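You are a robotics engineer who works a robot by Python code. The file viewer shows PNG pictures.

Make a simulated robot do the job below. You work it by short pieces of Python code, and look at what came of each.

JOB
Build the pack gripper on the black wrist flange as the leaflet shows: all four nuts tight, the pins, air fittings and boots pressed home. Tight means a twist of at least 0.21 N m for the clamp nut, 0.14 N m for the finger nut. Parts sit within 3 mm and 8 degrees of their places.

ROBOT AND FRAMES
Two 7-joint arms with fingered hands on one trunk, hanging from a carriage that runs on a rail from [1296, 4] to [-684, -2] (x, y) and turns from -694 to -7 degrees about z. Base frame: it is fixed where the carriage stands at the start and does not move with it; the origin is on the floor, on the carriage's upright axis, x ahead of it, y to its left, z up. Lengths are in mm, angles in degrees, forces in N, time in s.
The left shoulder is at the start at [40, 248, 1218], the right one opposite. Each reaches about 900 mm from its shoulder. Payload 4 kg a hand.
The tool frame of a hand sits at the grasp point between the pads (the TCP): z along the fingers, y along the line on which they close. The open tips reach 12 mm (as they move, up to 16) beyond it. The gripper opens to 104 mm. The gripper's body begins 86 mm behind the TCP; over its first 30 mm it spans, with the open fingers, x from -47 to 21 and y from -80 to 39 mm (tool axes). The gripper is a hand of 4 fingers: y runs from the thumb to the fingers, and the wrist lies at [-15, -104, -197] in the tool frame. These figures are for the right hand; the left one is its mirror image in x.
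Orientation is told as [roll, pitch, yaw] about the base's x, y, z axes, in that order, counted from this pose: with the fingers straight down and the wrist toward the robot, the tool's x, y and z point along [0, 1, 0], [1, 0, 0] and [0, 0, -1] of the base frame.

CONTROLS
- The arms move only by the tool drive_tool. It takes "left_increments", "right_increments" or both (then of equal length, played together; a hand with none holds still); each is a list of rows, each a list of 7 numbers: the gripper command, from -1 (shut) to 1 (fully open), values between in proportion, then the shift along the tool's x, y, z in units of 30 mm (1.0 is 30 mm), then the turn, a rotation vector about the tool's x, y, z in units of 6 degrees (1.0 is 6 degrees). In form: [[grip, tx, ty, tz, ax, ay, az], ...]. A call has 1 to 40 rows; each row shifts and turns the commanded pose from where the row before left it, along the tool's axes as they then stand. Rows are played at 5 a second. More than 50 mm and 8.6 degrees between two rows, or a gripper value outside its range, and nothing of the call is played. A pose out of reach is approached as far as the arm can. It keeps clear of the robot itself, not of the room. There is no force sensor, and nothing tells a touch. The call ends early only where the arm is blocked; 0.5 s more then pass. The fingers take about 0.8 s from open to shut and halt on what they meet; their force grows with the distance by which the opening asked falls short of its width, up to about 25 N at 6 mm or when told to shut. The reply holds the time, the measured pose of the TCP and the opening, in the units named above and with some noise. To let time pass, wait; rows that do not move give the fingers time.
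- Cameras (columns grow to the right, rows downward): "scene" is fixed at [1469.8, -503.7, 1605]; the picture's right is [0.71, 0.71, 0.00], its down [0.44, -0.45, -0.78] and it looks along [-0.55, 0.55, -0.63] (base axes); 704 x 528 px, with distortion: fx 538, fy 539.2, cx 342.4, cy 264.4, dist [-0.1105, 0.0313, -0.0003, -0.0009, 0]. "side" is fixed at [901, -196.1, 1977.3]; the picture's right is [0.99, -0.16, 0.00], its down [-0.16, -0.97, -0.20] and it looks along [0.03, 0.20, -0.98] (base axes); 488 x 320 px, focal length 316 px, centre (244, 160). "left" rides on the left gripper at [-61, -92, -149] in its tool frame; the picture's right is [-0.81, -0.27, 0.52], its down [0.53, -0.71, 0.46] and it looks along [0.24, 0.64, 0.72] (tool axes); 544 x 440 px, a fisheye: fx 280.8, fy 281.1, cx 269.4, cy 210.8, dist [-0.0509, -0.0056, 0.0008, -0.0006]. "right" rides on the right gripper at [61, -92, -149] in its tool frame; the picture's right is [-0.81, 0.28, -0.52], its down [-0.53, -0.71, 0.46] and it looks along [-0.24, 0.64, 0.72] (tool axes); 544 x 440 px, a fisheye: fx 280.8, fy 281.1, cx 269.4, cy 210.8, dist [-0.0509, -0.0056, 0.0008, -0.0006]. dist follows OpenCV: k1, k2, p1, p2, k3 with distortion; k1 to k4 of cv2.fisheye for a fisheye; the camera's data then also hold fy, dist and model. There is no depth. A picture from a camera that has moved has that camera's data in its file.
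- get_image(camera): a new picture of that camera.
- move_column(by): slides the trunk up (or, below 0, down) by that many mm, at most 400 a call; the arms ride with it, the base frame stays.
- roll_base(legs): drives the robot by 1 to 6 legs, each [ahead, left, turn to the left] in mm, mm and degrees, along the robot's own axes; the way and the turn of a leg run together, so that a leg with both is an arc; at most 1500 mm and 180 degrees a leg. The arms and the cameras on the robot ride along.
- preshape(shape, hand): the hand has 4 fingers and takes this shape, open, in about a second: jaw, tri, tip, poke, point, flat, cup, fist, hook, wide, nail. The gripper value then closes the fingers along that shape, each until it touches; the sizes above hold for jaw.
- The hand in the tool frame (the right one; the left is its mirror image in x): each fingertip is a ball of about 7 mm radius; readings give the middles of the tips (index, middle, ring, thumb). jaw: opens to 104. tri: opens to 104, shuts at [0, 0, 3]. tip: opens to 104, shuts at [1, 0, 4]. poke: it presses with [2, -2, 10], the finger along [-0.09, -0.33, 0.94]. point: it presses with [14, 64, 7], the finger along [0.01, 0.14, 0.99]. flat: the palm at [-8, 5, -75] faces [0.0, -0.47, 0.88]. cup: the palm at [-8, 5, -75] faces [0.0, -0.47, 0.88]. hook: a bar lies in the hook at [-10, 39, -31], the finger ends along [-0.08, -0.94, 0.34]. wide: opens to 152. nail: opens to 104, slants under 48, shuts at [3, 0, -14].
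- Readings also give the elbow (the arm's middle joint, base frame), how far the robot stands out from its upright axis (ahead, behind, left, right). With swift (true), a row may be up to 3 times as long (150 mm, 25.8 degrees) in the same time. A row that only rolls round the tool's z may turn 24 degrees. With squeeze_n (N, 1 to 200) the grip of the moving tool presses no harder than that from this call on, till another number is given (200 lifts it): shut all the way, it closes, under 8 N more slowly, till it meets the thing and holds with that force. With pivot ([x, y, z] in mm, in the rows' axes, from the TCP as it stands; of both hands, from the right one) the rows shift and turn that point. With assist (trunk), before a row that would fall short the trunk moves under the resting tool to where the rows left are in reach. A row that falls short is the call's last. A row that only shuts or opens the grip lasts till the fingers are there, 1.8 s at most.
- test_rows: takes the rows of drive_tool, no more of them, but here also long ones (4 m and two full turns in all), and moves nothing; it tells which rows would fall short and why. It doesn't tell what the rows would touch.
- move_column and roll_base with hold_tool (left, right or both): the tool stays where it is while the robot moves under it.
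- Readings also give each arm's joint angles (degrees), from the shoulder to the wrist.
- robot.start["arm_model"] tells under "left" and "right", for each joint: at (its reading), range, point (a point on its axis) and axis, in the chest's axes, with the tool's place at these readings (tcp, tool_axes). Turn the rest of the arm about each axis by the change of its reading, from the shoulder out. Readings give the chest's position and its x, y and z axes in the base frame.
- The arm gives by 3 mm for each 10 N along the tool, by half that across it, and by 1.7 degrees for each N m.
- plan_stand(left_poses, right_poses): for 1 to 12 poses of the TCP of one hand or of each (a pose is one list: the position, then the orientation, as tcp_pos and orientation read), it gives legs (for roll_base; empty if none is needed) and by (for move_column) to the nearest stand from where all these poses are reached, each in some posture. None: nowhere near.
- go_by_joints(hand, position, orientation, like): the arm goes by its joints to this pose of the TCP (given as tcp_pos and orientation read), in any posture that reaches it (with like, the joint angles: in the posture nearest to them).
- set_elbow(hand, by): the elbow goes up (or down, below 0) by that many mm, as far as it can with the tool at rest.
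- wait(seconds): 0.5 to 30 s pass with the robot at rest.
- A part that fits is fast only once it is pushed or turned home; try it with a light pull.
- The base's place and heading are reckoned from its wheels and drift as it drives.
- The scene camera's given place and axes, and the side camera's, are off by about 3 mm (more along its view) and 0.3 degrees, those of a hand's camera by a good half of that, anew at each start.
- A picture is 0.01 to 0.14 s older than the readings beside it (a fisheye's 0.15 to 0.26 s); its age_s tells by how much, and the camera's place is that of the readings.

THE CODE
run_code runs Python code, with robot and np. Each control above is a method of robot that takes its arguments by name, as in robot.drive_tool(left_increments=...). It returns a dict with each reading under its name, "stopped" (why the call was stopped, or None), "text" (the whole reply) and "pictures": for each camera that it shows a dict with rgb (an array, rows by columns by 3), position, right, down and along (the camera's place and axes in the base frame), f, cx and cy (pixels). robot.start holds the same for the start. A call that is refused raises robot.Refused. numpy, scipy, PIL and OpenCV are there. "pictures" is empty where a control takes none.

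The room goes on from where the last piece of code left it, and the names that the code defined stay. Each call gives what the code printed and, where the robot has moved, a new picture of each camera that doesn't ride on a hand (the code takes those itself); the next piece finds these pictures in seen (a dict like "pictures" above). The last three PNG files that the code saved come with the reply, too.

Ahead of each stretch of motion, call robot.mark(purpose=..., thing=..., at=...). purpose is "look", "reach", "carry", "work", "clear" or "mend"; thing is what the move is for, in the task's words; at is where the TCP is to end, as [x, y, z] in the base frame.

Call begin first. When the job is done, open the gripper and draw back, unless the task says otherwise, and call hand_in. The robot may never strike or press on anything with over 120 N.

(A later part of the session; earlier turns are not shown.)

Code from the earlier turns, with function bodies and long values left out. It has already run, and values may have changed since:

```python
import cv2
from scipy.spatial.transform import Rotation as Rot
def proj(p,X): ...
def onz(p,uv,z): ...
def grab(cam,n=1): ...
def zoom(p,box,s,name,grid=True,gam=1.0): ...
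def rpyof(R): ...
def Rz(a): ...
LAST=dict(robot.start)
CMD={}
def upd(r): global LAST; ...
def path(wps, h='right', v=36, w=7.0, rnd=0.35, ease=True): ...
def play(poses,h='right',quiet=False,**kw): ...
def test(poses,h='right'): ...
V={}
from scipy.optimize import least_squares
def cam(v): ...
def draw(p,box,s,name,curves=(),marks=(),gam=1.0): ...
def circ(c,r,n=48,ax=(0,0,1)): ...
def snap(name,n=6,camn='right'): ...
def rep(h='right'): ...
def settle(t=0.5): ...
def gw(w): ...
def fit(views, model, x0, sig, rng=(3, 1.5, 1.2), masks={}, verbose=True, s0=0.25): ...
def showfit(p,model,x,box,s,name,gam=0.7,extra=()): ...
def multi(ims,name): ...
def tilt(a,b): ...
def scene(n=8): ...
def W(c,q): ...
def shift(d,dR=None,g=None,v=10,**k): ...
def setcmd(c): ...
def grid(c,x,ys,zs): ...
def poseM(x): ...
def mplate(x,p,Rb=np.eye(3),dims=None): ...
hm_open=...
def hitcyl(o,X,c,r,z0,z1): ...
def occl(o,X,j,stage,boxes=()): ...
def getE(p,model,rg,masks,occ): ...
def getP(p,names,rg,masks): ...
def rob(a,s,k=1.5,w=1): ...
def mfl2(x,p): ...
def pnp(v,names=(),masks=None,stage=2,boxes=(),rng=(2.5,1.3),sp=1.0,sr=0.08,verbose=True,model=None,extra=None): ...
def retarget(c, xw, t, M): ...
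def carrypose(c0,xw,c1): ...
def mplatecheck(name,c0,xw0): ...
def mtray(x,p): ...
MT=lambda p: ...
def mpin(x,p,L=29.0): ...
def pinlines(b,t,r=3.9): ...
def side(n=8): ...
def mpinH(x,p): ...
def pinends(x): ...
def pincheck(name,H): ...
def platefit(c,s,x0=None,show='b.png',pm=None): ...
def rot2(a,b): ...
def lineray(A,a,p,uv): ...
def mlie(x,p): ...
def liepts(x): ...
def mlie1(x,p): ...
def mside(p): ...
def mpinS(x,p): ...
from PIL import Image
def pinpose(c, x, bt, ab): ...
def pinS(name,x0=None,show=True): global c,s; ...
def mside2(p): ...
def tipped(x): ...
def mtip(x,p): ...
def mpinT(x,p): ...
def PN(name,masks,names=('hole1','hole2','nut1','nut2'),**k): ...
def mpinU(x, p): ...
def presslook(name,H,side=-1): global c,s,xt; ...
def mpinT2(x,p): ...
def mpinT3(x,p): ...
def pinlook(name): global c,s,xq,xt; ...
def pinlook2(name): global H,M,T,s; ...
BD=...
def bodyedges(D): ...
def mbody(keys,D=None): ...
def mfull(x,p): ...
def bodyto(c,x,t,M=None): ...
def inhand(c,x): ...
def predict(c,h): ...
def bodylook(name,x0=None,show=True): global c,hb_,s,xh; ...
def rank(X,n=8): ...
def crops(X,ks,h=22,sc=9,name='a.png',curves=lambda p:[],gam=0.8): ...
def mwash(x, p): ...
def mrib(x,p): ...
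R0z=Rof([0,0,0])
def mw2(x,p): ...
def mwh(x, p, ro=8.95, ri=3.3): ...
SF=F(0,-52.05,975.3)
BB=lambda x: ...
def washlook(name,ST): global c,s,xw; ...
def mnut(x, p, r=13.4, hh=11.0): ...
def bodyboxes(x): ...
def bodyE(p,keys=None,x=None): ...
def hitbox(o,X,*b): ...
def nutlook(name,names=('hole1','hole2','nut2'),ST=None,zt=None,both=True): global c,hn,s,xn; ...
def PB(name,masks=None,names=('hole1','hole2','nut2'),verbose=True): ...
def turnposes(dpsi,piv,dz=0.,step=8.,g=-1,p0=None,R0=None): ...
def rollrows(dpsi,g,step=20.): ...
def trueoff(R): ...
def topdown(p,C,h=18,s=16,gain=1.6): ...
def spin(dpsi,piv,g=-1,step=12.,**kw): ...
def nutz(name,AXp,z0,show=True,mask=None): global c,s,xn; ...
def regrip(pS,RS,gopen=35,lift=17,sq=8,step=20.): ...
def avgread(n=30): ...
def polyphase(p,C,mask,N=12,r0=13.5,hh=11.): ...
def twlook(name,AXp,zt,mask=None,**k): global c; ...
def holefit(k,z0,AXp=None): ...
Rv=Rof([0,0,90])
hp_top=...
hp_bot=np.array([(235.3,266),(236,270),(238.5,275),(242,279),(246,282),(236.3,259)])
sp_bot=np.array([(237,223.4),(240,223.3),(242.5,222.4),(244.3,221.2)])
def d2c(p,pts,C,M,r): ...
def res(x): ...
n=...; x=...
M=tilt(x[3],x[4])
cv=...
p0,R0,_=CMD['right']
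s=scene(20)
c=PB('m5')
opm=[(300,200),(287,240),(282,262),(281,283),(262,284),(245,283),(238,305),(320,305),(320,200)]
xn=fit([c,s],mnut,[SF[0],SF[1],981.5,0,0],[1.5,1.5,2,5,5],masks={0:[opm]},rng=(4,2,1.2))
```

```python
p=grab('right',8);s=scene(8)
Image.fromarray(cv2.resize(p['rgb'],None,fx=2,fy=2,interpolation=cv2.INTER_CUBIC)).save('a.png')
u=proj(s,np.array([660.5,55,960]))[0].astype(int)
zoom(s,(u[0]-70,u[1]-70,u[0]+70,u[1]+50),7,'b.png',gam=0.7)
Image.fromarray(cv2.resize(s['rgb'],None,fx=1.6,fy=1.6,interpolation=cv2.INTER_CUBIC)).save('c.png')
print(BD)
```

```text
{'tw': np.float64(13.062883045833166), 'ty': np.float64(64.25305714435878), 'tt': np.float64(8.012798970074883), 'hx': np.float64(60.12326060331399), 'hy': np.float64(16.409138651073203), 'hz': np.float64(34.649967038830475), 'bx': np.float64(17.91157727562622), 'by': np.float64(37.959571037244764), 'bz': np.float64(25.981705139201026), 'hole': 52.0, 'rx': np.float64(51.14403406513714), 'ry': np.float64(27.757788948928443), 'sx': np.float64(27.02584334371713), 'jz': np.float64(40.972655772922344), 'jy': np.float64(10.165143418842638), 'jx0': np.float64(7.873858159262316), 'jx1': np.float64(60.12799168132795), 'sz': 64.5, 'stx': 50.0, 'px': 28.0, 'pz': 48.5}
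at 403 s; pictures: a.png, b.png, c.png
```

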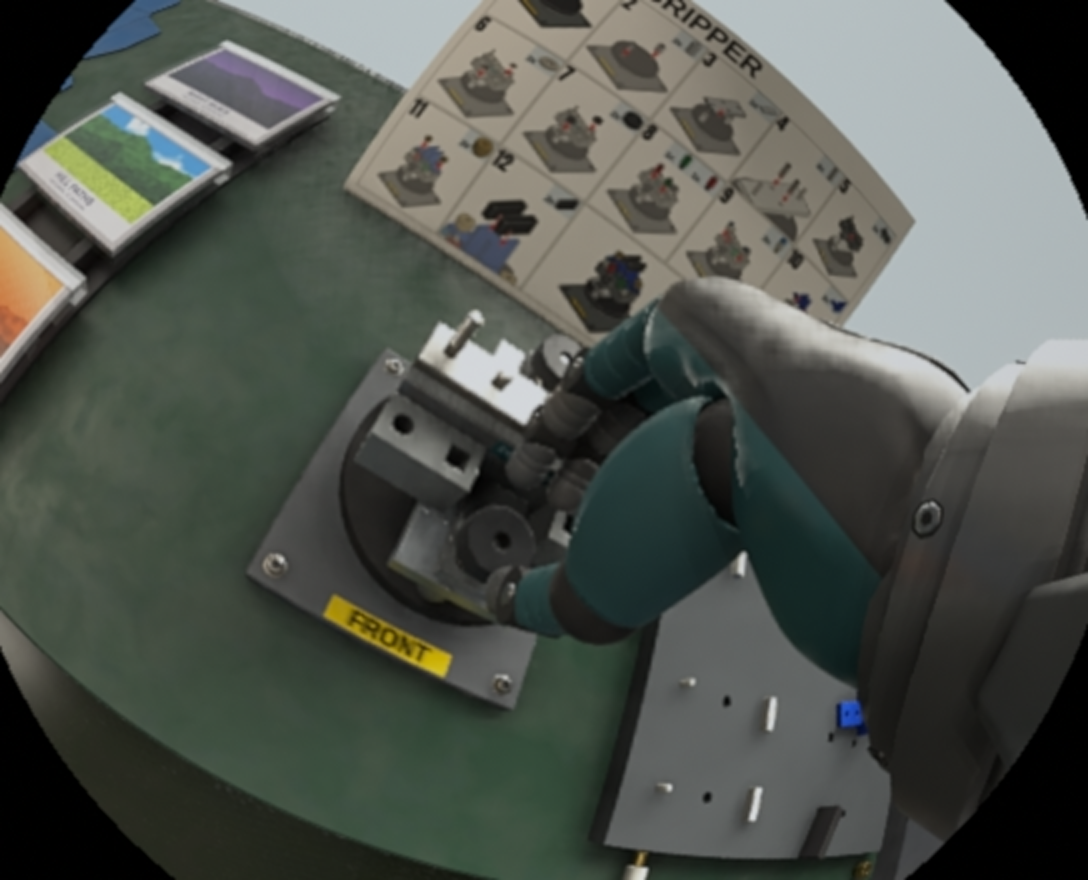

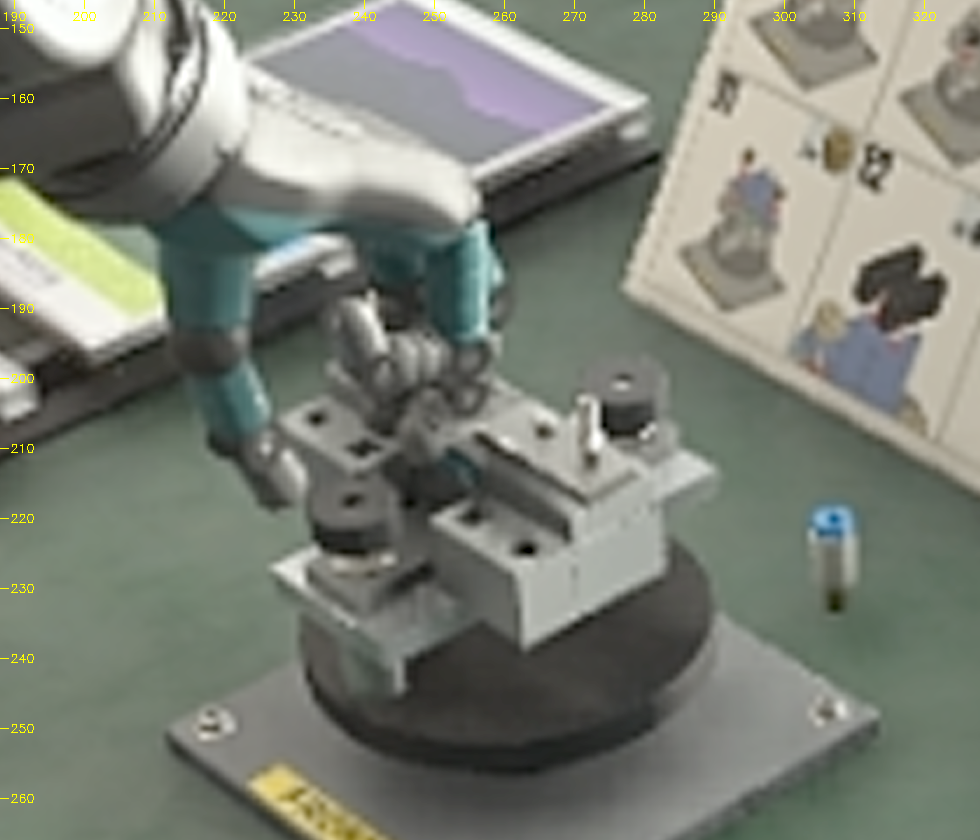

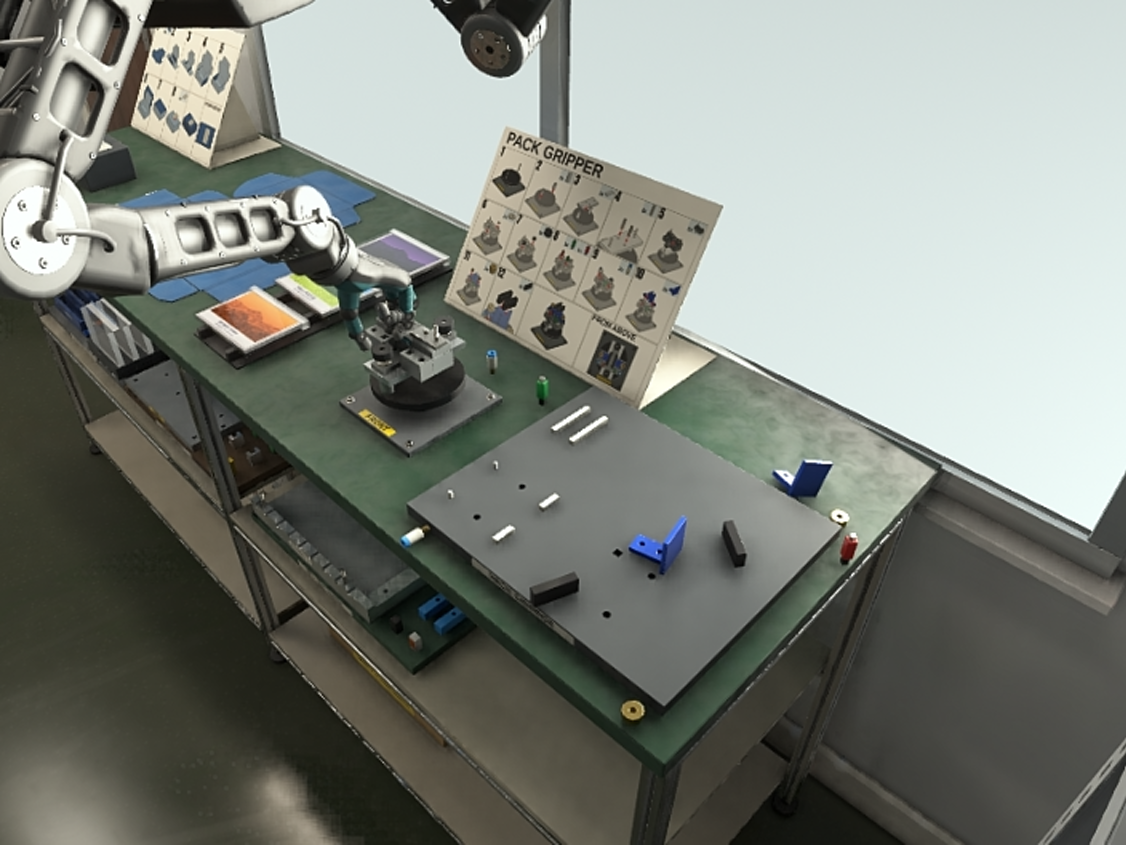

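```python
c=cam('m5');setcmd(c)
AXF=np.array([660.67,3.6])
p0,R0,g0=CMD['right']
tgt=np.array([AXF[0]-58-9,AXF[1],1003.])
robot.mark(purpose='reach',thing='front clamp nut',at=[float(v) for v in tgt])
R45=Rz(-45)@Rv
ps=path([(np.array([640,0,1011.]),R45,gw(36)),(tgt,R0z,1.0)],v=25,w=8)
test(ps)
r=play(ps)
r=upd(robot.preshape(shape='tip',hand='right'));CMD['right'][2]=1.0
settle();rep()
p=snap('f0',10);s=scene(12)
Image.fromarray(cv2.resize(p['rgb'],None,fx=2,fy=2,interpolation=cv2.INTER_CUBIC)).save('a.png')
u=proj(s,np.array([660.5,4,980]))[0].astype(int)
zoom(s,(u[0]-70,u[1]-70,u[0]+70,u[1]+50),7,'b.png',gam=0.7)
```

```text
every row is in reach
right fingertips at the last pose, as now bent (base frame): [[616.0, 12.0, 1000.0], [616.0, -5.0, 1000.0], [587.0, -22.0, 1059.0], [572.0, 3.0, 1000.0]]
t 406.3 tcp [ 594.64    3.45 1004.31] rpy [ 0.28 -0.19  0.14] err [ 0.97 -0.15  1.31] [ 0.28 -0.19  0.14] w 95.3 q [-44.4, 15.0, -56.3, 114.5, -66.7, -84.1, 102.2] Lelb [516.6, 367.1, 1285.5] chest z 1540.5
  tips [[9.1, 58.6, 3.5], [-9.1, 58.9, 3.6], [-24.3, -6.2, -56.5], [0.3, -60.1, 0.8]]
t 408.1 tcp [ 594.57    3.36 1004.29] rpy [ 0.26 -0.17  0.23] err [ 0.9  -0.24  1.29] [ 0.26 -0.17  0.23] w 91.8 q [-44.4, 15.0, -56.4, 114.5, -66.7, -84.1, 102.1] Lelb [516.6, 367.2, 1286.2] chest z 1540.5
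  tips [[1.3, 59.1, 2.4], [-8.9, -3.0, -47.5], [-24.3, -6.2, -56.5], [1.2, -59.0, 2.5]]
at 412 s; pictures: scene, side, a.png, b.png
```

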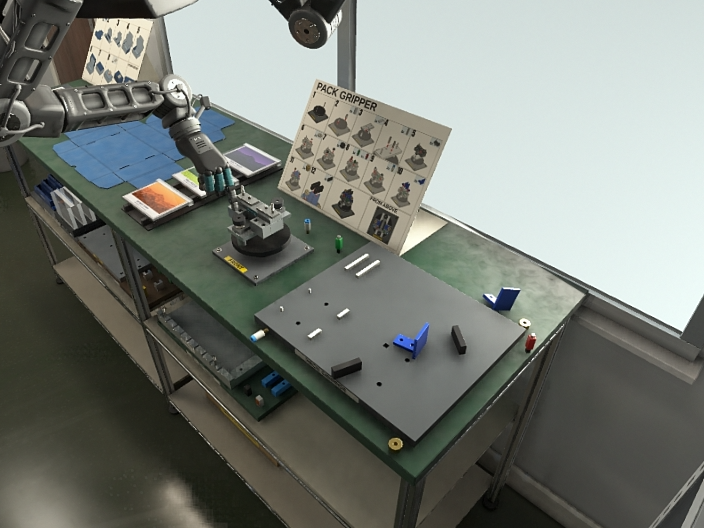

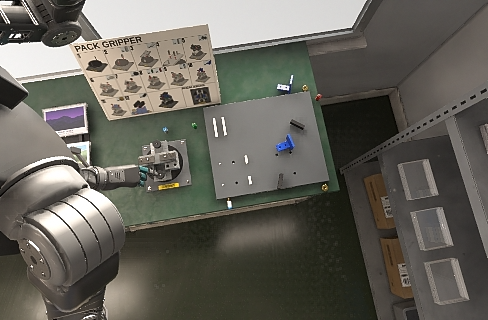

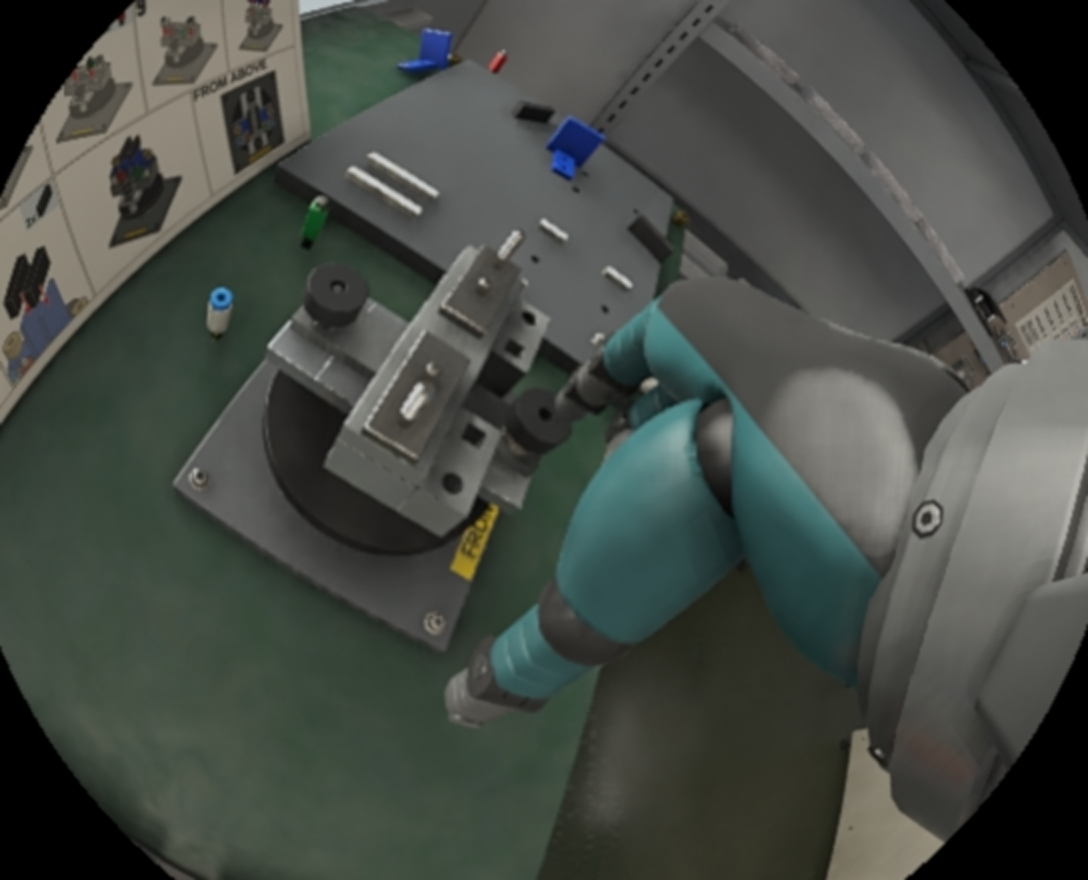

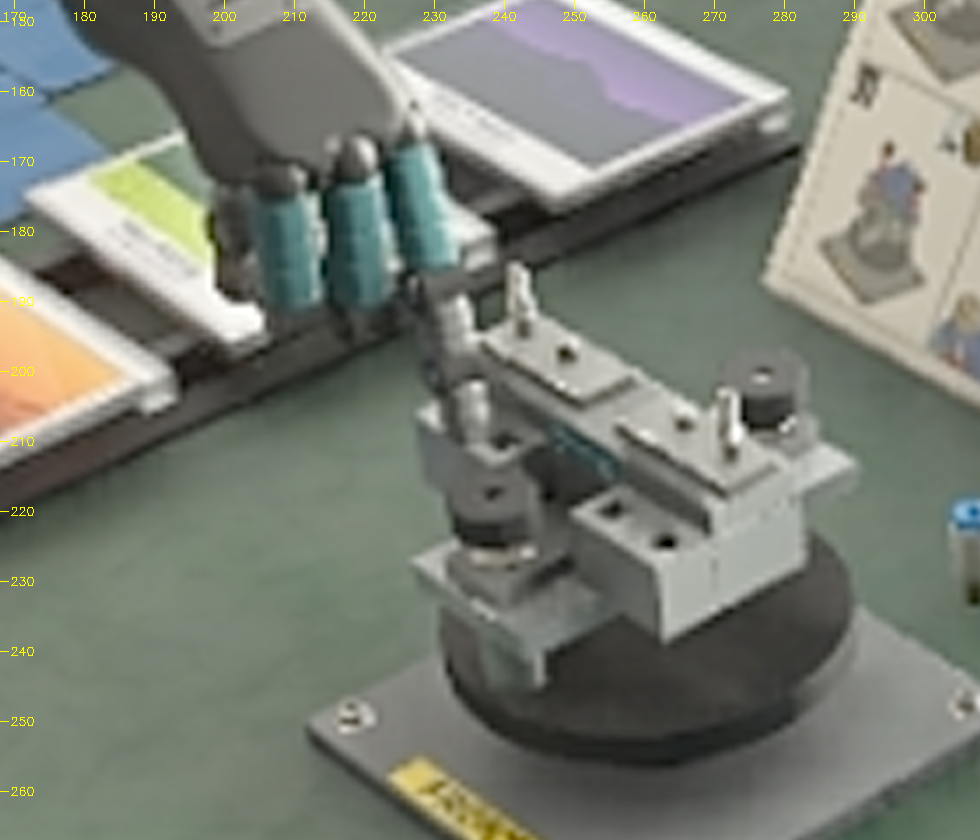

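```python
c=PB('f0',masks=[hm_open],names=())
print('true tcp',c['tcp'],rpyof(c['R']),'reading',V['f0']['tcp'])
tipW=W(c,LAST['right_fingertips'][0]);print('tip centre',tipW)
idxm=[(277,196),(290,182),(330,150),(340,160),(320,200),(300,212),(283,218),(276,210)]
xn=fit([c,s],mnut,[660.8,4,980.5,0,0],[.5,.5,1.5,2,2],masks={0:[idxm],1:[[(228,195),(239,195),(239,214),(228,214)]]},rng=(3,2,1.2))
u=proj(c,xn[:3])[0].astype(int);us=proj(s,xn[:3])[0].astype(int)
def ball(p,C,r):
    v=p['position']-C;v/=np.linalg.norm(v);return circ(C,r,24,v)
multi([draw(c,(u[0]-30,u[1]-35,u[0]+45,u[1]+35),9,'a.png',[q[0] for q in mnut(xn,c)]+[(ball(c,tipW,7),(0,255,0))],gam=0.6),draw(s,(us[0]-22,us[1]-26,us[0]+20,us[1]+16),15,'a.png',[q[0] for q in mnut(xn,s)]+[(ball(s,tipW,7),(0,255,0))],gam=0.6)],'a.png')
```

```text
f0 dv [ 1.08 -0.87 -0.78 -0.08 -0.12 -0.08] sd [0.13 0.08 0.14] edges 383 0.14 pts {} tcp [ 595.65    2.49 1003.51] rpy [ 0.19 -0.29  0.15]
true tcp [ 595.65    2.49 1003.51] [ 0.19 -0.29  0.15] reading [ 594.57    3.36 1004.29]
tip centre [ 654.76    3.95 1001.41]
fit [660.86   4.35 980.26  -1.9    0.26] sd [0.18 0.14 0.18 1.14 0.75] n [24, 12, 26, 15, 15, 12] med|r| [0.17, 0.12, 0.19, 0.18, 0.12, 0.31]
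at 412 s; pictures: a.png
```

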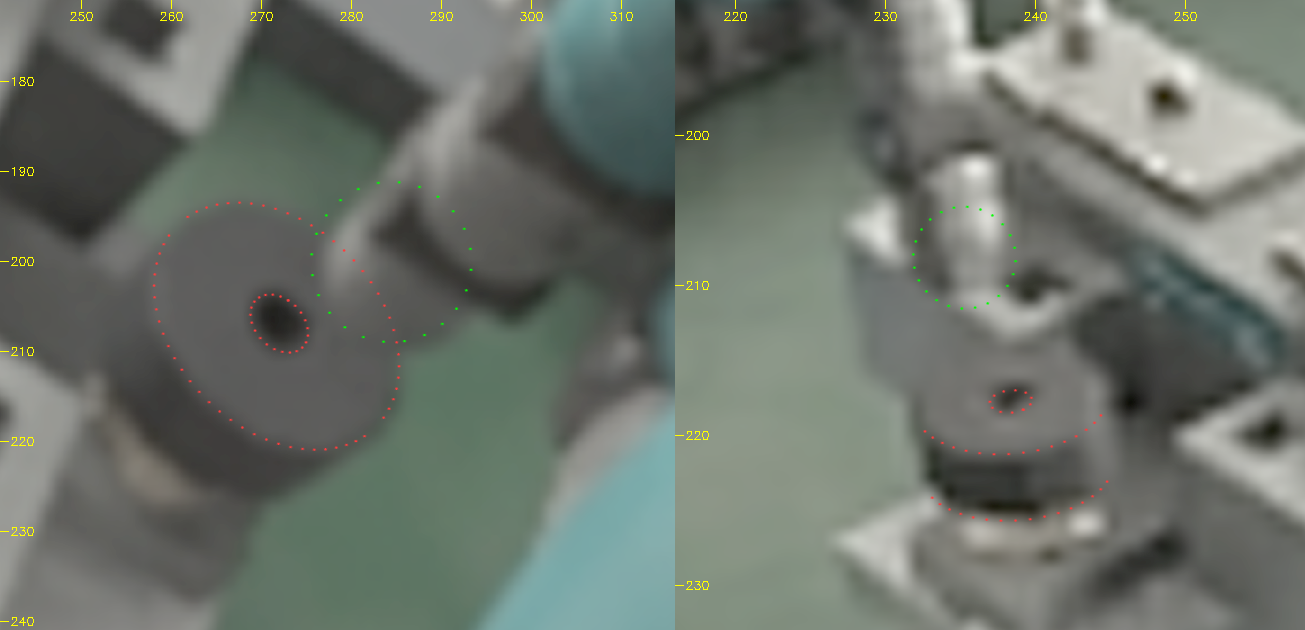

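```python
setcmd(c);TIPI=np.array([1.2,59.0,2.5]);CN=np.array([660.75,3.9])
Rn=c['R'].copy()
def fpose(th,r,ztop,over=1.8):
    tip=np.array([CN[0]+r*np.cos(np.radians(th))-0.6,CN[1]+r*np.sin(np.radians(th)),ztop+7-over]);return (tip-Rn@TIPI,Rn,1.0)
pp=fpose(180,9,980.4)
robot.mark(purpose='work',thing='front clamp nut',at=[float(v) for v in pp[0]])
play([(pp[0]+[0,0,10],Rn,1.),(pp[0]+[0,0,4.5],Rn,1.),(pp[0]+[0,0,1.5],Rn,1.),pp]);settle()
def flook(name,z0,show=True):
    global c,s,xn
    snap(name,8);s=scene(10);c=PB(name,masks=[hm_open],names=(),verbose=False)
    tp=np.array(LAST['right_fingertips'][0]);tw=W(c,tp)
    xn=fit([c,s],mnut,[CN[0],CN[1],z0,0,0],[.4,.4,1.5,1.5,1.5],masks={0:[idxm],1:[[tuple(q) for q in proj(s,tw)[0]+np.array([[-5,-14],[5,-14],[5,4.5],[-5,4.5]])]]},rng=(3,2,1.2))
    print('tip',tp,'world',tw,'rel',tw-xn[:3],'give',c['tcp']-CMD['right'][0],np.degrees(Rot.from_matrix(c['R']@CMD['right'][1].T).as_rotvec()))
    u=proj(c,xn[:3])[0].astype(int);us=proj(s,xn[:3])[0].astype(int)
    if show: multi([draw(c,(u[0]-35,u[1]-35,u[0]+40,u[1]+35),9,'a.png',[q[0] for q in mnut(xn,c)]+[(ball(c,tw,7),(0,255,0))],gam=0.6),draw(s,(us[0]-22,us[1]-26,us[0]+20,us[1]+16),15,'a.png',[q[0] for q in mnut(xn,s)]+[(ball(s,tw,7),(0,255,0))],gam=0.6)],'a.png')
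flook('f1',980.4)
```

```text
t 413.7 tcp [590.93   3.88 987.82] rpy [ 0.31 -0.34  0.24] err [-1.21  1.35  0.02] [ 0.12 -0.05  0.09] w 91.8 q [-43.6, 14.3, -56.0, 111.3, -66.5, -82.9, 104.0] Lelb [516.6, 367.2, 1286.2] chest z 1540.5
  tips [[1.3, 59.1, 2.4], [-8.9, -3.0, -47.5], [-24.3, -6.2, -56.5], [1.2, -59.0, 2.5]]
fit [660.72   4.22 980.08  -0.89   0.23] sd [0.3  0.25 0.19 1.27 1.2 ] n [2, 4, 10, 14, 14, 2] med|r| [1.38, 0.58, 0.05, 0.07, 0.18, 0.27]
tip [ 1.3 59.1  2.4] world [650.61   4.29 985.82] rel [-10.11   0.07   5.75] give [-0.64  0.28  0.02] [ 0.01 -0.09  0.01]
at 418 s; pictures: scene, side, a.png
```

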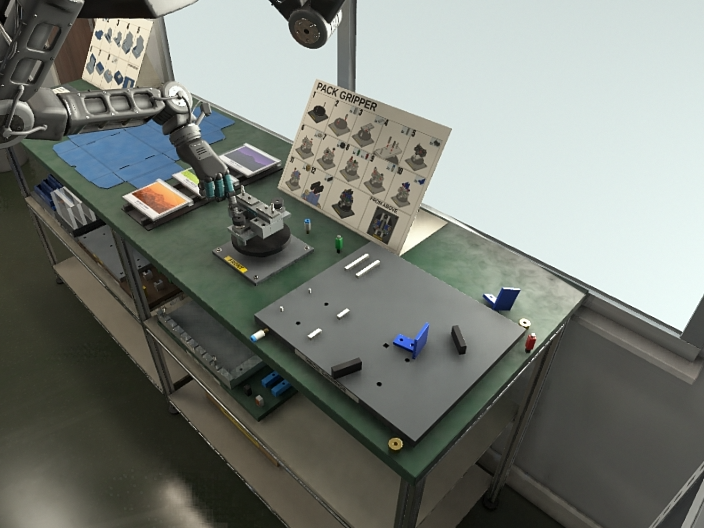

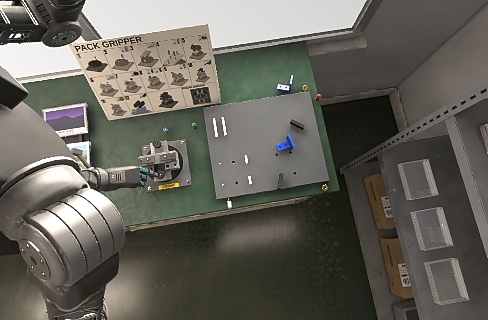

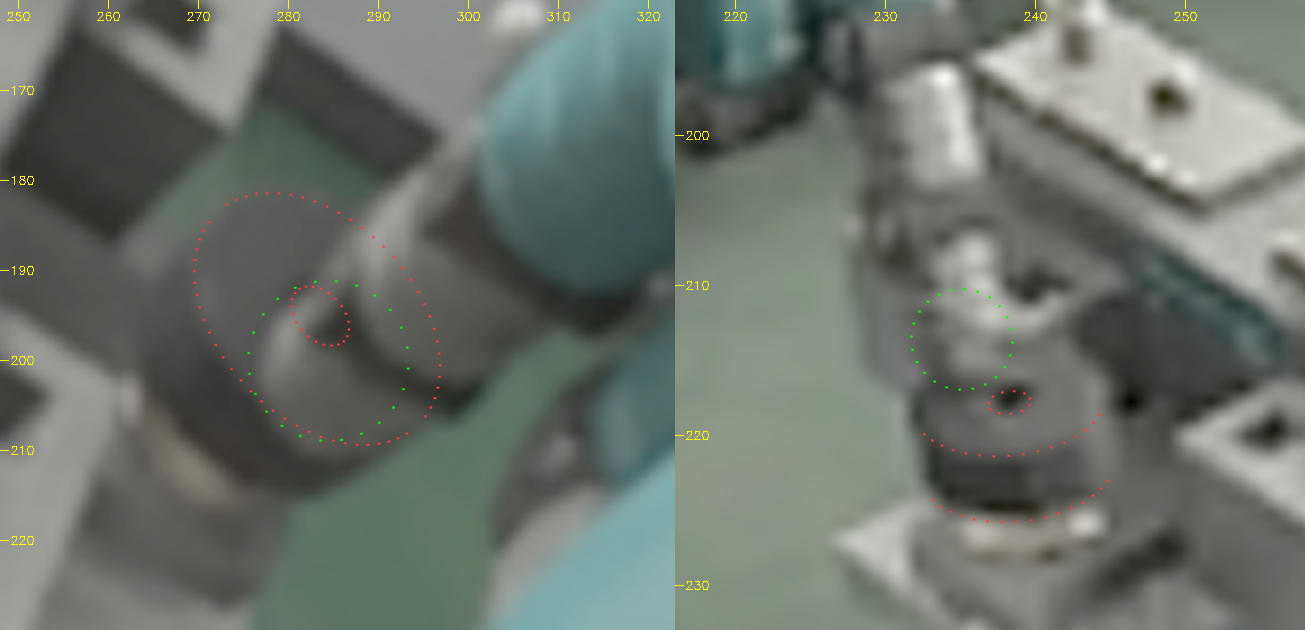

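```python
shift([0.6,0,-2.5]);settle();rep();flook('f2',980.3)
```

```text
t 421.1 tcp [591.34   4.55 985.16] rpy [ 0.29 -0.53  0.25] err [-1.4   2.01 -0.14] [ 0.1  -0.25  0.09] w 90.3 q [-43.5, 14.3, -56.0, 110.9, -66.6, -82.7, 104.3] Lelb [516.6, 367.2, 1286.2] chest z 1540.5
  tips [[0.1, 57.3, 2.3], [-8.9, -3.0, -47.5], [-24.3, -6.2, -56.5], [1.2, -59.0, 2.5]]
fit [660.72   4.25 980.03  -0.89   0.15] sd [0.28 0.2  0.2  1.23 1.18] n [0, 2, 12, 14, 14, 0] med|r| [None, 0.09, 0.17, 0.08, 0.18, None]
tip [ 0.1 57.3  2.3] world [652.27   3.24 985.69] rel [-8.45 -1.01  5.66] give [2.19 0.49 1.62] [ 0.06 -0.78 -0.04]
at 425 s; pictures: scene, side, a.png
```

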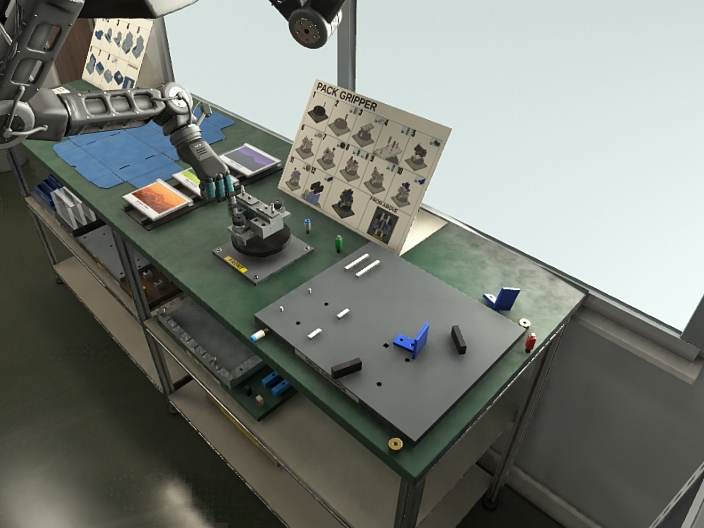

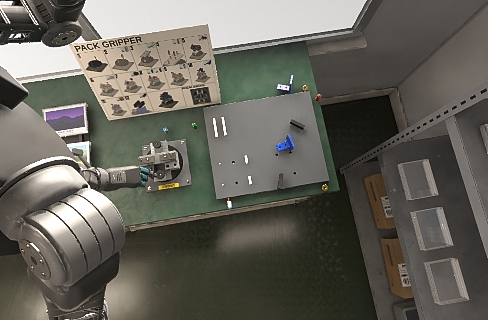

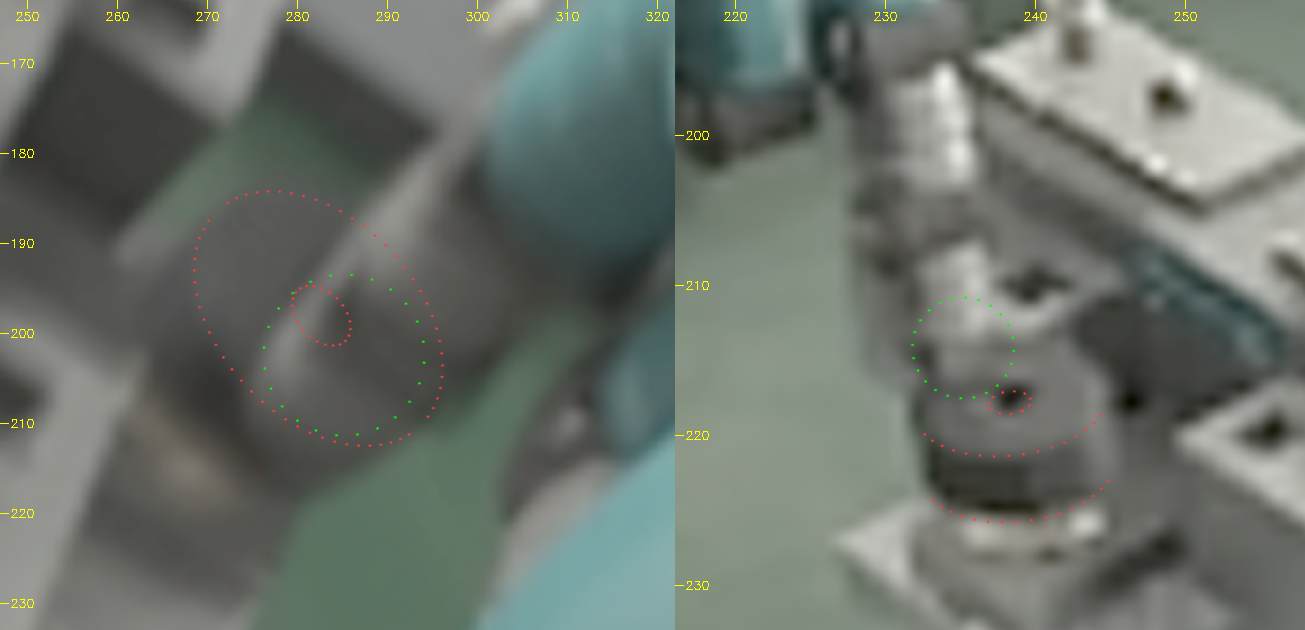

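```python
r=robot.get_image(camera='right');print(r['text'])
p=r['pictures']['right'];zoom(p,(240,160,330,240),9,'a.png',gam=0.6)
```

```text
taken
at 427 s; pictures: a.png
```

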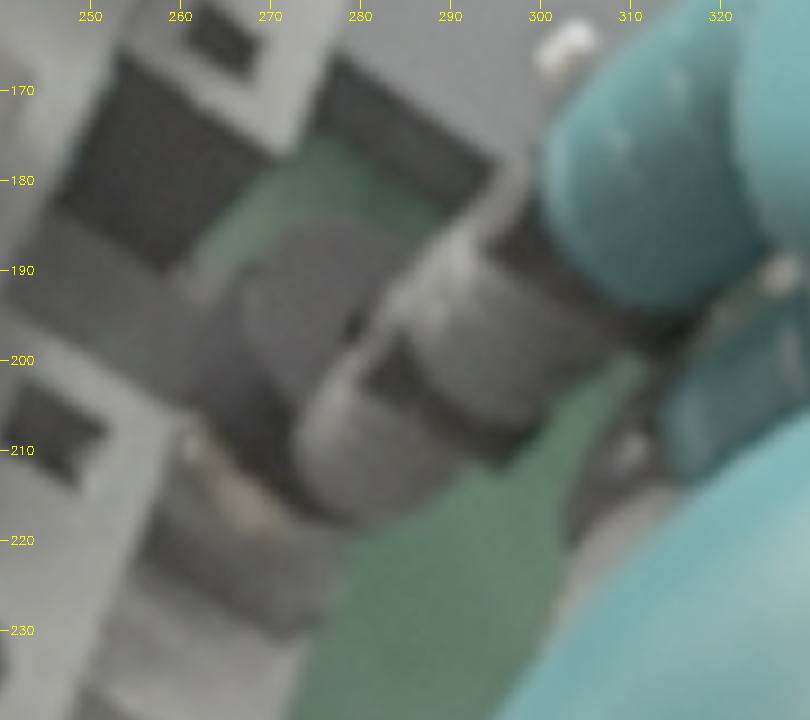

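```python
settle();rep();flook('f3',980.3)
```

```text
t 429.1 tcp [593.21   4.78 988.93] rpy [ 0.34 -1.16  0.11] err [0.47 2.24 3.63] [ 0.16 -0.87 -0.04] w 91.1 q [-43.5, 14.3, -56.1, 111.0, -67.3, -83.0, 104.5] Lelb [516.6, 367.2, 1286.2] chest z 1540.5
  tips [[-0.2, 52.3, 3.6], [-8.9, -3.0, -47.5], [-24.3, -6.2, -56.5], [1.2, -59.0, 2.5]]
fit [660.88   4.41 980.17  -1.    -0.39] sd [0.27 0.25 0.19 1.28 1.1 ] n [0, 11, 12, 15, 14, 9] med|r| [None, 0.88, 0.31, 0.15, 0.11, 0.33]
tip [-0.2 52.3  3.6] world [647.1    2.75 985.35] rel [-13.79  -1.66   5.18] give [1.99 0.31 2.5 ] [ 0.08 -0.97 -0.06]
at 433 s; pictures: scene, side, a.png
```

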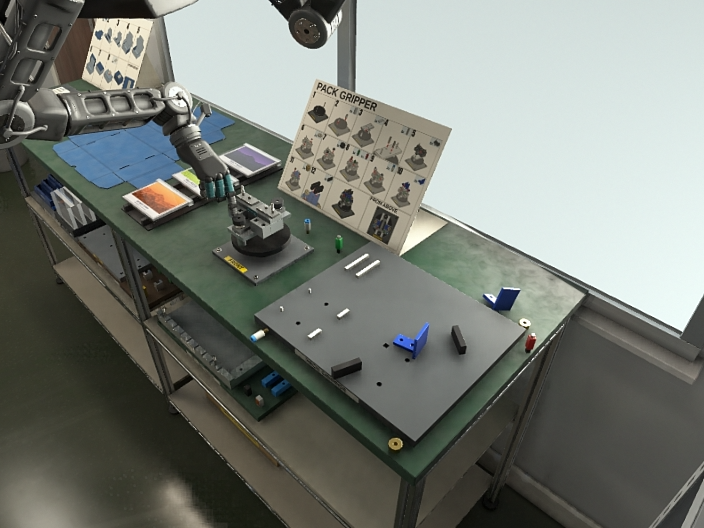

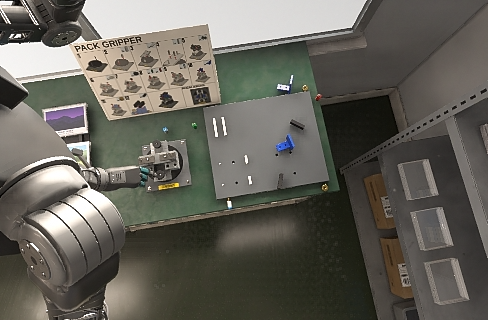

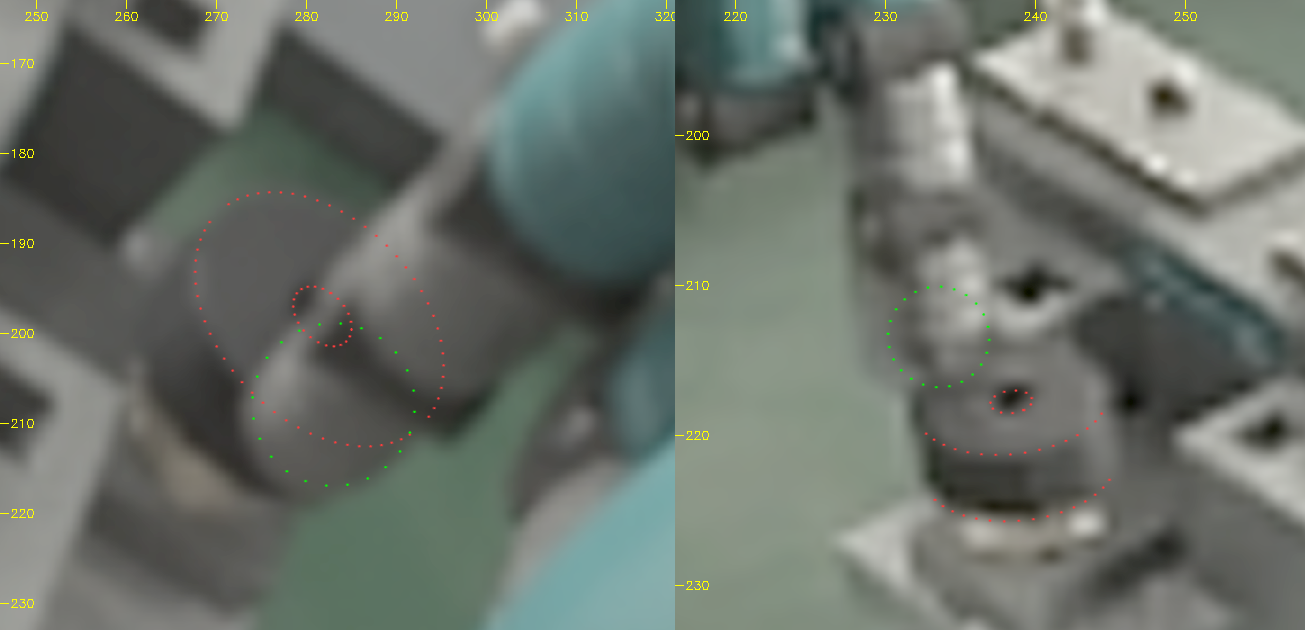

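```python
shift([0,0,1.6]);settle(1.0);rep();flook('f4',980.3);settle();rep()
```

```text
t 436.7 tcp [593.11   3.16 988.81] rpy [ 0.24 -1.08  0.2 ] err [0.37 0.63 1.91] [ 0.06 -0.8   0.05] w 91.9 q [-43.5, 14.2, -56.1, 111.1, -67.2, -83.0, 104.3] Lelb [519.1, 363.8, 1284.7] chest z 1540.5
  tips [[-0.3, 49.3, 4.5], [-8.9, -3.0, -47.5], [-24.3, -6.2, -56.5], [1.2, -59.0, 2.5]]
fit [661.14   4.63 980.21  -0.33  -1.43] sd [0.23 0.26 0.18 1.28 0.92] n [0, 9, 11, 16, 14, 11] med|r| [None, 0.39, 0.19, 0.18, 0.08, 0.29]
tip [-0.3 49.3  4.5] world [643.48   2.73 984.55] rel [-17.67  -1.9    4.34] give [1.36 0.52 1.26] [ 0.04 -0.75 -0.2 ]
t 443.2 tcp [592.79   4.45 988.18] rpy [ 0.33 -1.   -0.01] err [0.04 1.91 1.28] [ 0.14 -0.72 -0.16] w 89.5 q [-43.5, 14.3, -56.1, 111.2, -67.1, -83.0, 104.3] Lelb [519.1, 363.8, 1284.7] chest z 1540.5
  tips [[0.9, 49.7, 4.6], [-8.9, -3.0, -47.5], [-24.3, -6.2, -56.5], [1.2, -59.0, 2.5]]
at 443 s; pictures: scene, side, a.png
```

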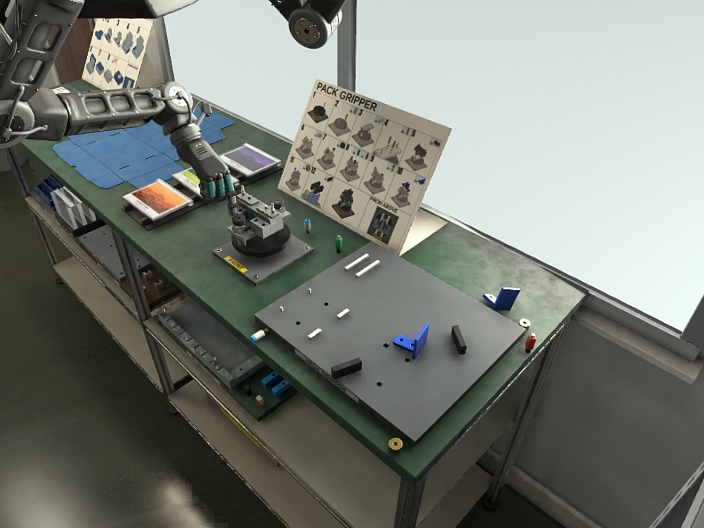

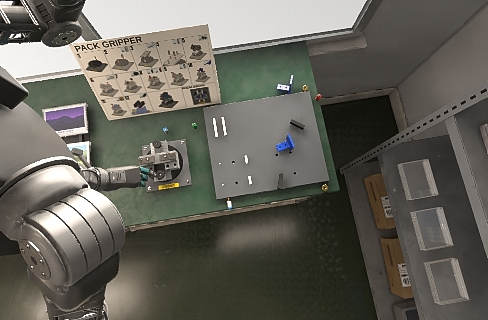

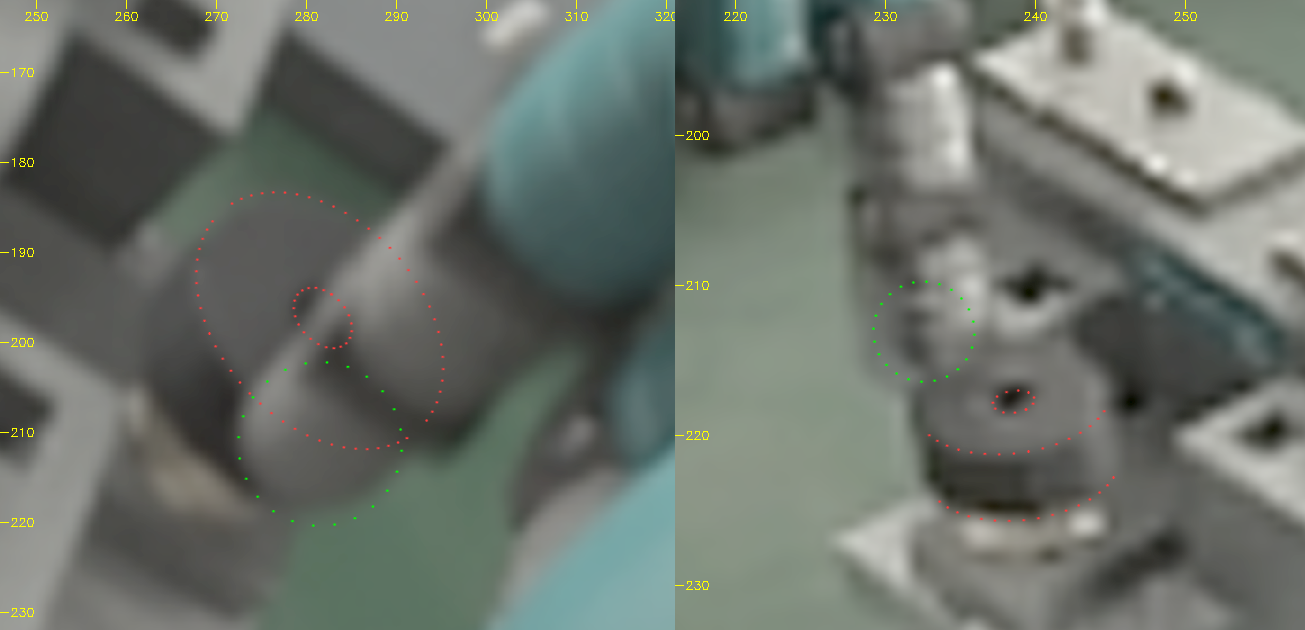

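```python
TIPC=np.array([14,64.,7.])
def fpose(th,r,ztop,over=1.8):
    tip=np.array([CN[0]+r*np.cos(np.radians(th)),CN[1]+r*np.sin(np.radians(th)),ztop-over]);return (tip-Rn@TIPC,Rn,1.0)
pp=fpose(180,8.5,980.3,-9)
robot.mark(purpose='mend',thing='front clamp nut',at=[float(v) for v in pp[0]])
p0=CMD['right'][0]
play([(p0+[0,0,4],Rn,1.),(0.6*p0+0.4*pp[0]+[0,0,5],Rn,1.),pp],quiet=True)
r=upd(robot.preshape(shape='point',hand='right'));CMD['right'][2]=1.0
settle();rep()
p=snap('f5',8)
Image.fromarray(cv2.resize(p['rgb'],None,fx=2,fy=2,interpolation=cv2.INTER_CUBIC)).save('b.png')
```

```text
t 446.8 tcp [587.2   -9.65 996.28] rpy [ 0.22 -0.32  0.17] err [-1.05  0.64  0.35] [ 0.03 -0.03  0.02] w 0.2 q [-45.6, 16.1, -56.3, 113.5, -67.3, -83.2, 104.5] Lelb [518.1, 366.0, 1287.5] chest z 1540.5
  tips [[12.5, 59.2, 3.6], [-10.2, -6.5, -56.8], [-25.6, -9.5, -62.9], [18.2, 30.8, -27.4]]
at 447 s; pictures: scene, side, b.png
```

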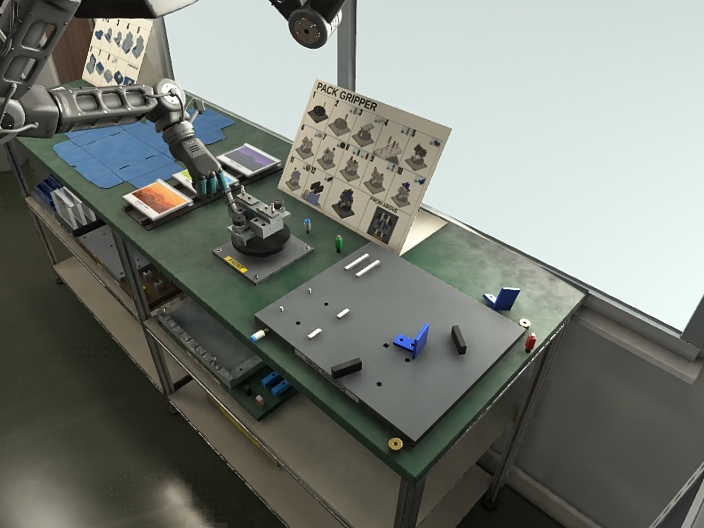

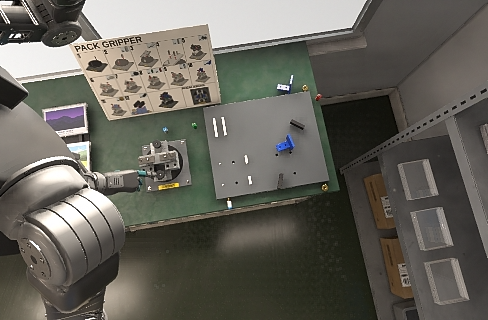

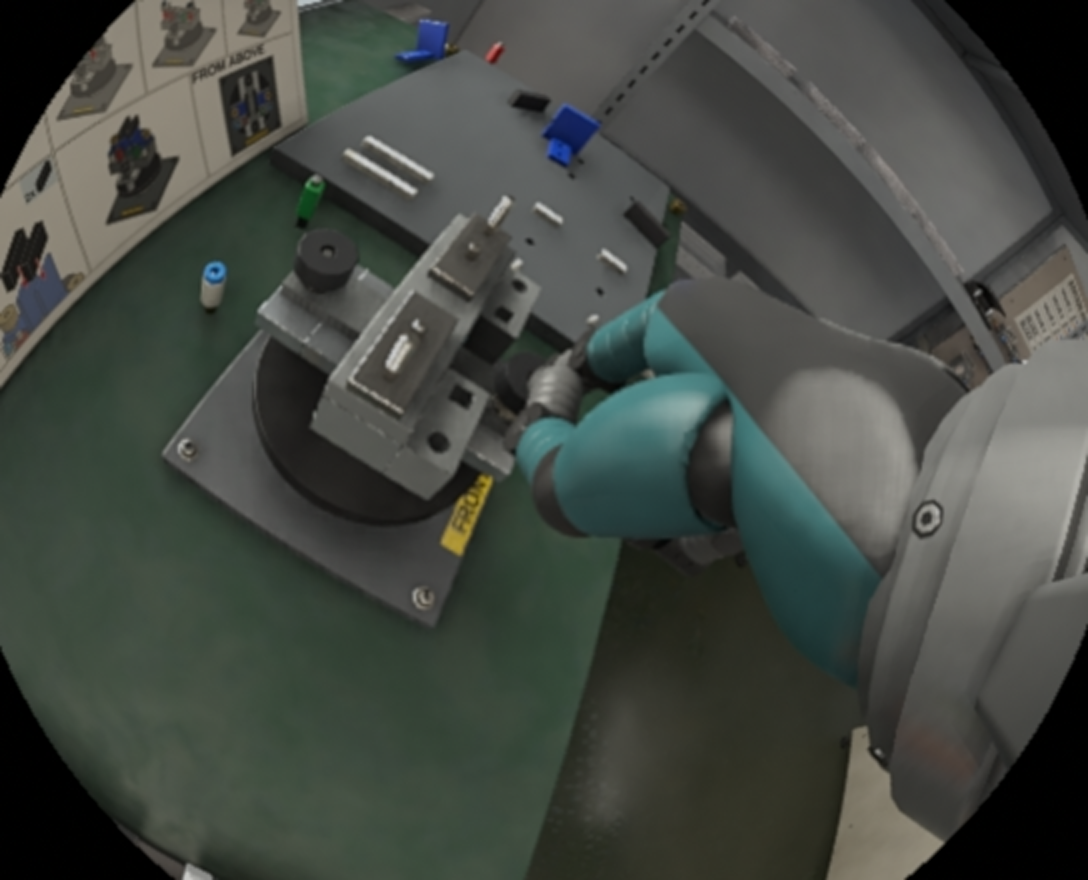

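```python
ptm=[(256,245),(250,222),(258,185),(290,160),(330,138),(544,150),(544,440),(420,340),(300,290),(270,270)]
c=PB('f5',masks=[ptm],names=());print(c['tcp']-CMD['right'][0],W(c,TIPC));setcmd(c);Rn=c['R'].copy()
pp=fpose(180,8.5,980.3,1.5);pp=(pp[0]-[0.7,0,0],pp[1],1.)
robot.mark(purpose='work',thing='front clamp nut',at=[float(v) for v in pp[0]])
play([(pp[0]+[0,0,5],Rn,1.),(pp[0]+[0,0,1.5],Rn,1.),pp]);settle();rep()
def flook(name,z0,show=True):
    global c,s,xn
    snap(name,3);s=scene(8);c=PB(name,masks=[ptm],names=(),verbose=False)
    tp=np.array(LAST['right_fingertips'][0]);tw=W(c,TIPC+tp-[12.5,59.2,3.6])
    xn=fit([s],mnut,[CN[0],CN[1]+0.3,z0,0,0],[.1,.1,1.5,.3,.3],masks={0:[[tuple(q) for q in proj(s,tw)[0]+np.array([[-5,-16],[4,-16],[4,1],[-5,1]])]]},rng=(3,2,1.2))
    print('tip',tp,'contact',tw,'rel',tw-xn[:3],'give',c['tcp']-CMD['right'][0],np.degrees(Rot.from_matrix(c['R']@CMD['right'][1].T).as_rotvec()))
    u=proj(c,xn[:3])[0].astype(int);us=proj(s,xn[:3])[0].astype(int)
    if show: multi([draw(c,(u[0]-35,u[1]-35,u[0]+40,u[1]+35),9,'a.png',[q[0] for q in mnut(xn,c)],marks=[tw],gam=0.6),draw(s,(us[0]-22,us[1]-26,us[0]+20,us[1]+16),15,'a.png',[q[0] for q in mnut(xn,s)],marks=[tw],gam=0.6)],'a.png')
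flook('f6',980.3);settle();rep()
```

```text
f5 dv [ 0.92 -0.43  0.11 -0.04 -0.06 -0.05] sd [0.13 0.08 0.13] edges 383 0.13 pts {} tcp [588.12 -10.08 996.39] rpy [ 0.18 -0.37  0.12]
[-0.13  0.21  0.45] [652.14   4.08 989.85]
t 447.9 tcp [586.01  -9.94 986.91] rpy [ 0.3  -0.45  0.23] err [-1.53  0.32  1.57] [ 0.12 -0.07  0.11] w 0.2 q [-45.0, 15.7, -56.1, 111.4, -67.4, -82.3, 105.8] Lelb [518.0, 365.7, 1288.3] chest z 1540.5
  tips [[12.4, 59.6, 2.4], [-10.2, -6.5, -56.8], [-25.6, -9.5, -62.9], [17.7, 30.4, -27.4]]
t 448.4 tcp [586.91  -9.49 985.64] rpy [ 0.19 -0.34  0.32] err [-0.63  0.78  0.3 ] [0.01 0.04 0.19] w 96.1 q [-44.9, 15.8, -55.9, 111.4, -67.0, -82.2, 105.7] Lelb [519.4, 364.8, 1286.6] chest z 1540.5
  tips [[12.9, 62.7, -1.9], [-10.2, -6.5, -56.8], [-25.6, -9.5, -62.9], [17.7, 30.4, -27.4]]
fit [660.76   4.22 980.45  -0.     0.04] sd [0.1  0.1  0.28 0.3  0.3 ] n [16, 14, 11] med|r| [0.17, 0.15, 0.24]
tip [12.9 62.7 -1.9] contact [654.74   4.   983.78] rel [-6.02 -0.22  3.33] give [-0.25 -0.39 -0.62] [-0.01 -0.07  0.08]
t 448.9 tcp [586.88  -9.39 985.93] rpy [ 0.21 -0.34  0.29] err [-0.65  0.87  0.59] [0.03 0.04 0.17] w 96.1 q [-45.0, 15.8, -55.9, 111.4, -67.1, -82.2, 105.8] Lelb [519.4, 364.8, 1286.6] chest z 1540.5
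  tips [[13.0, 62.6, -0.1], [-10.2, -6.5, -56.8], [-25.6, -9.5, -62.9], [17.7, 30.4, -27.4]]
at 449 s; pictures: scene, side, a.png
```

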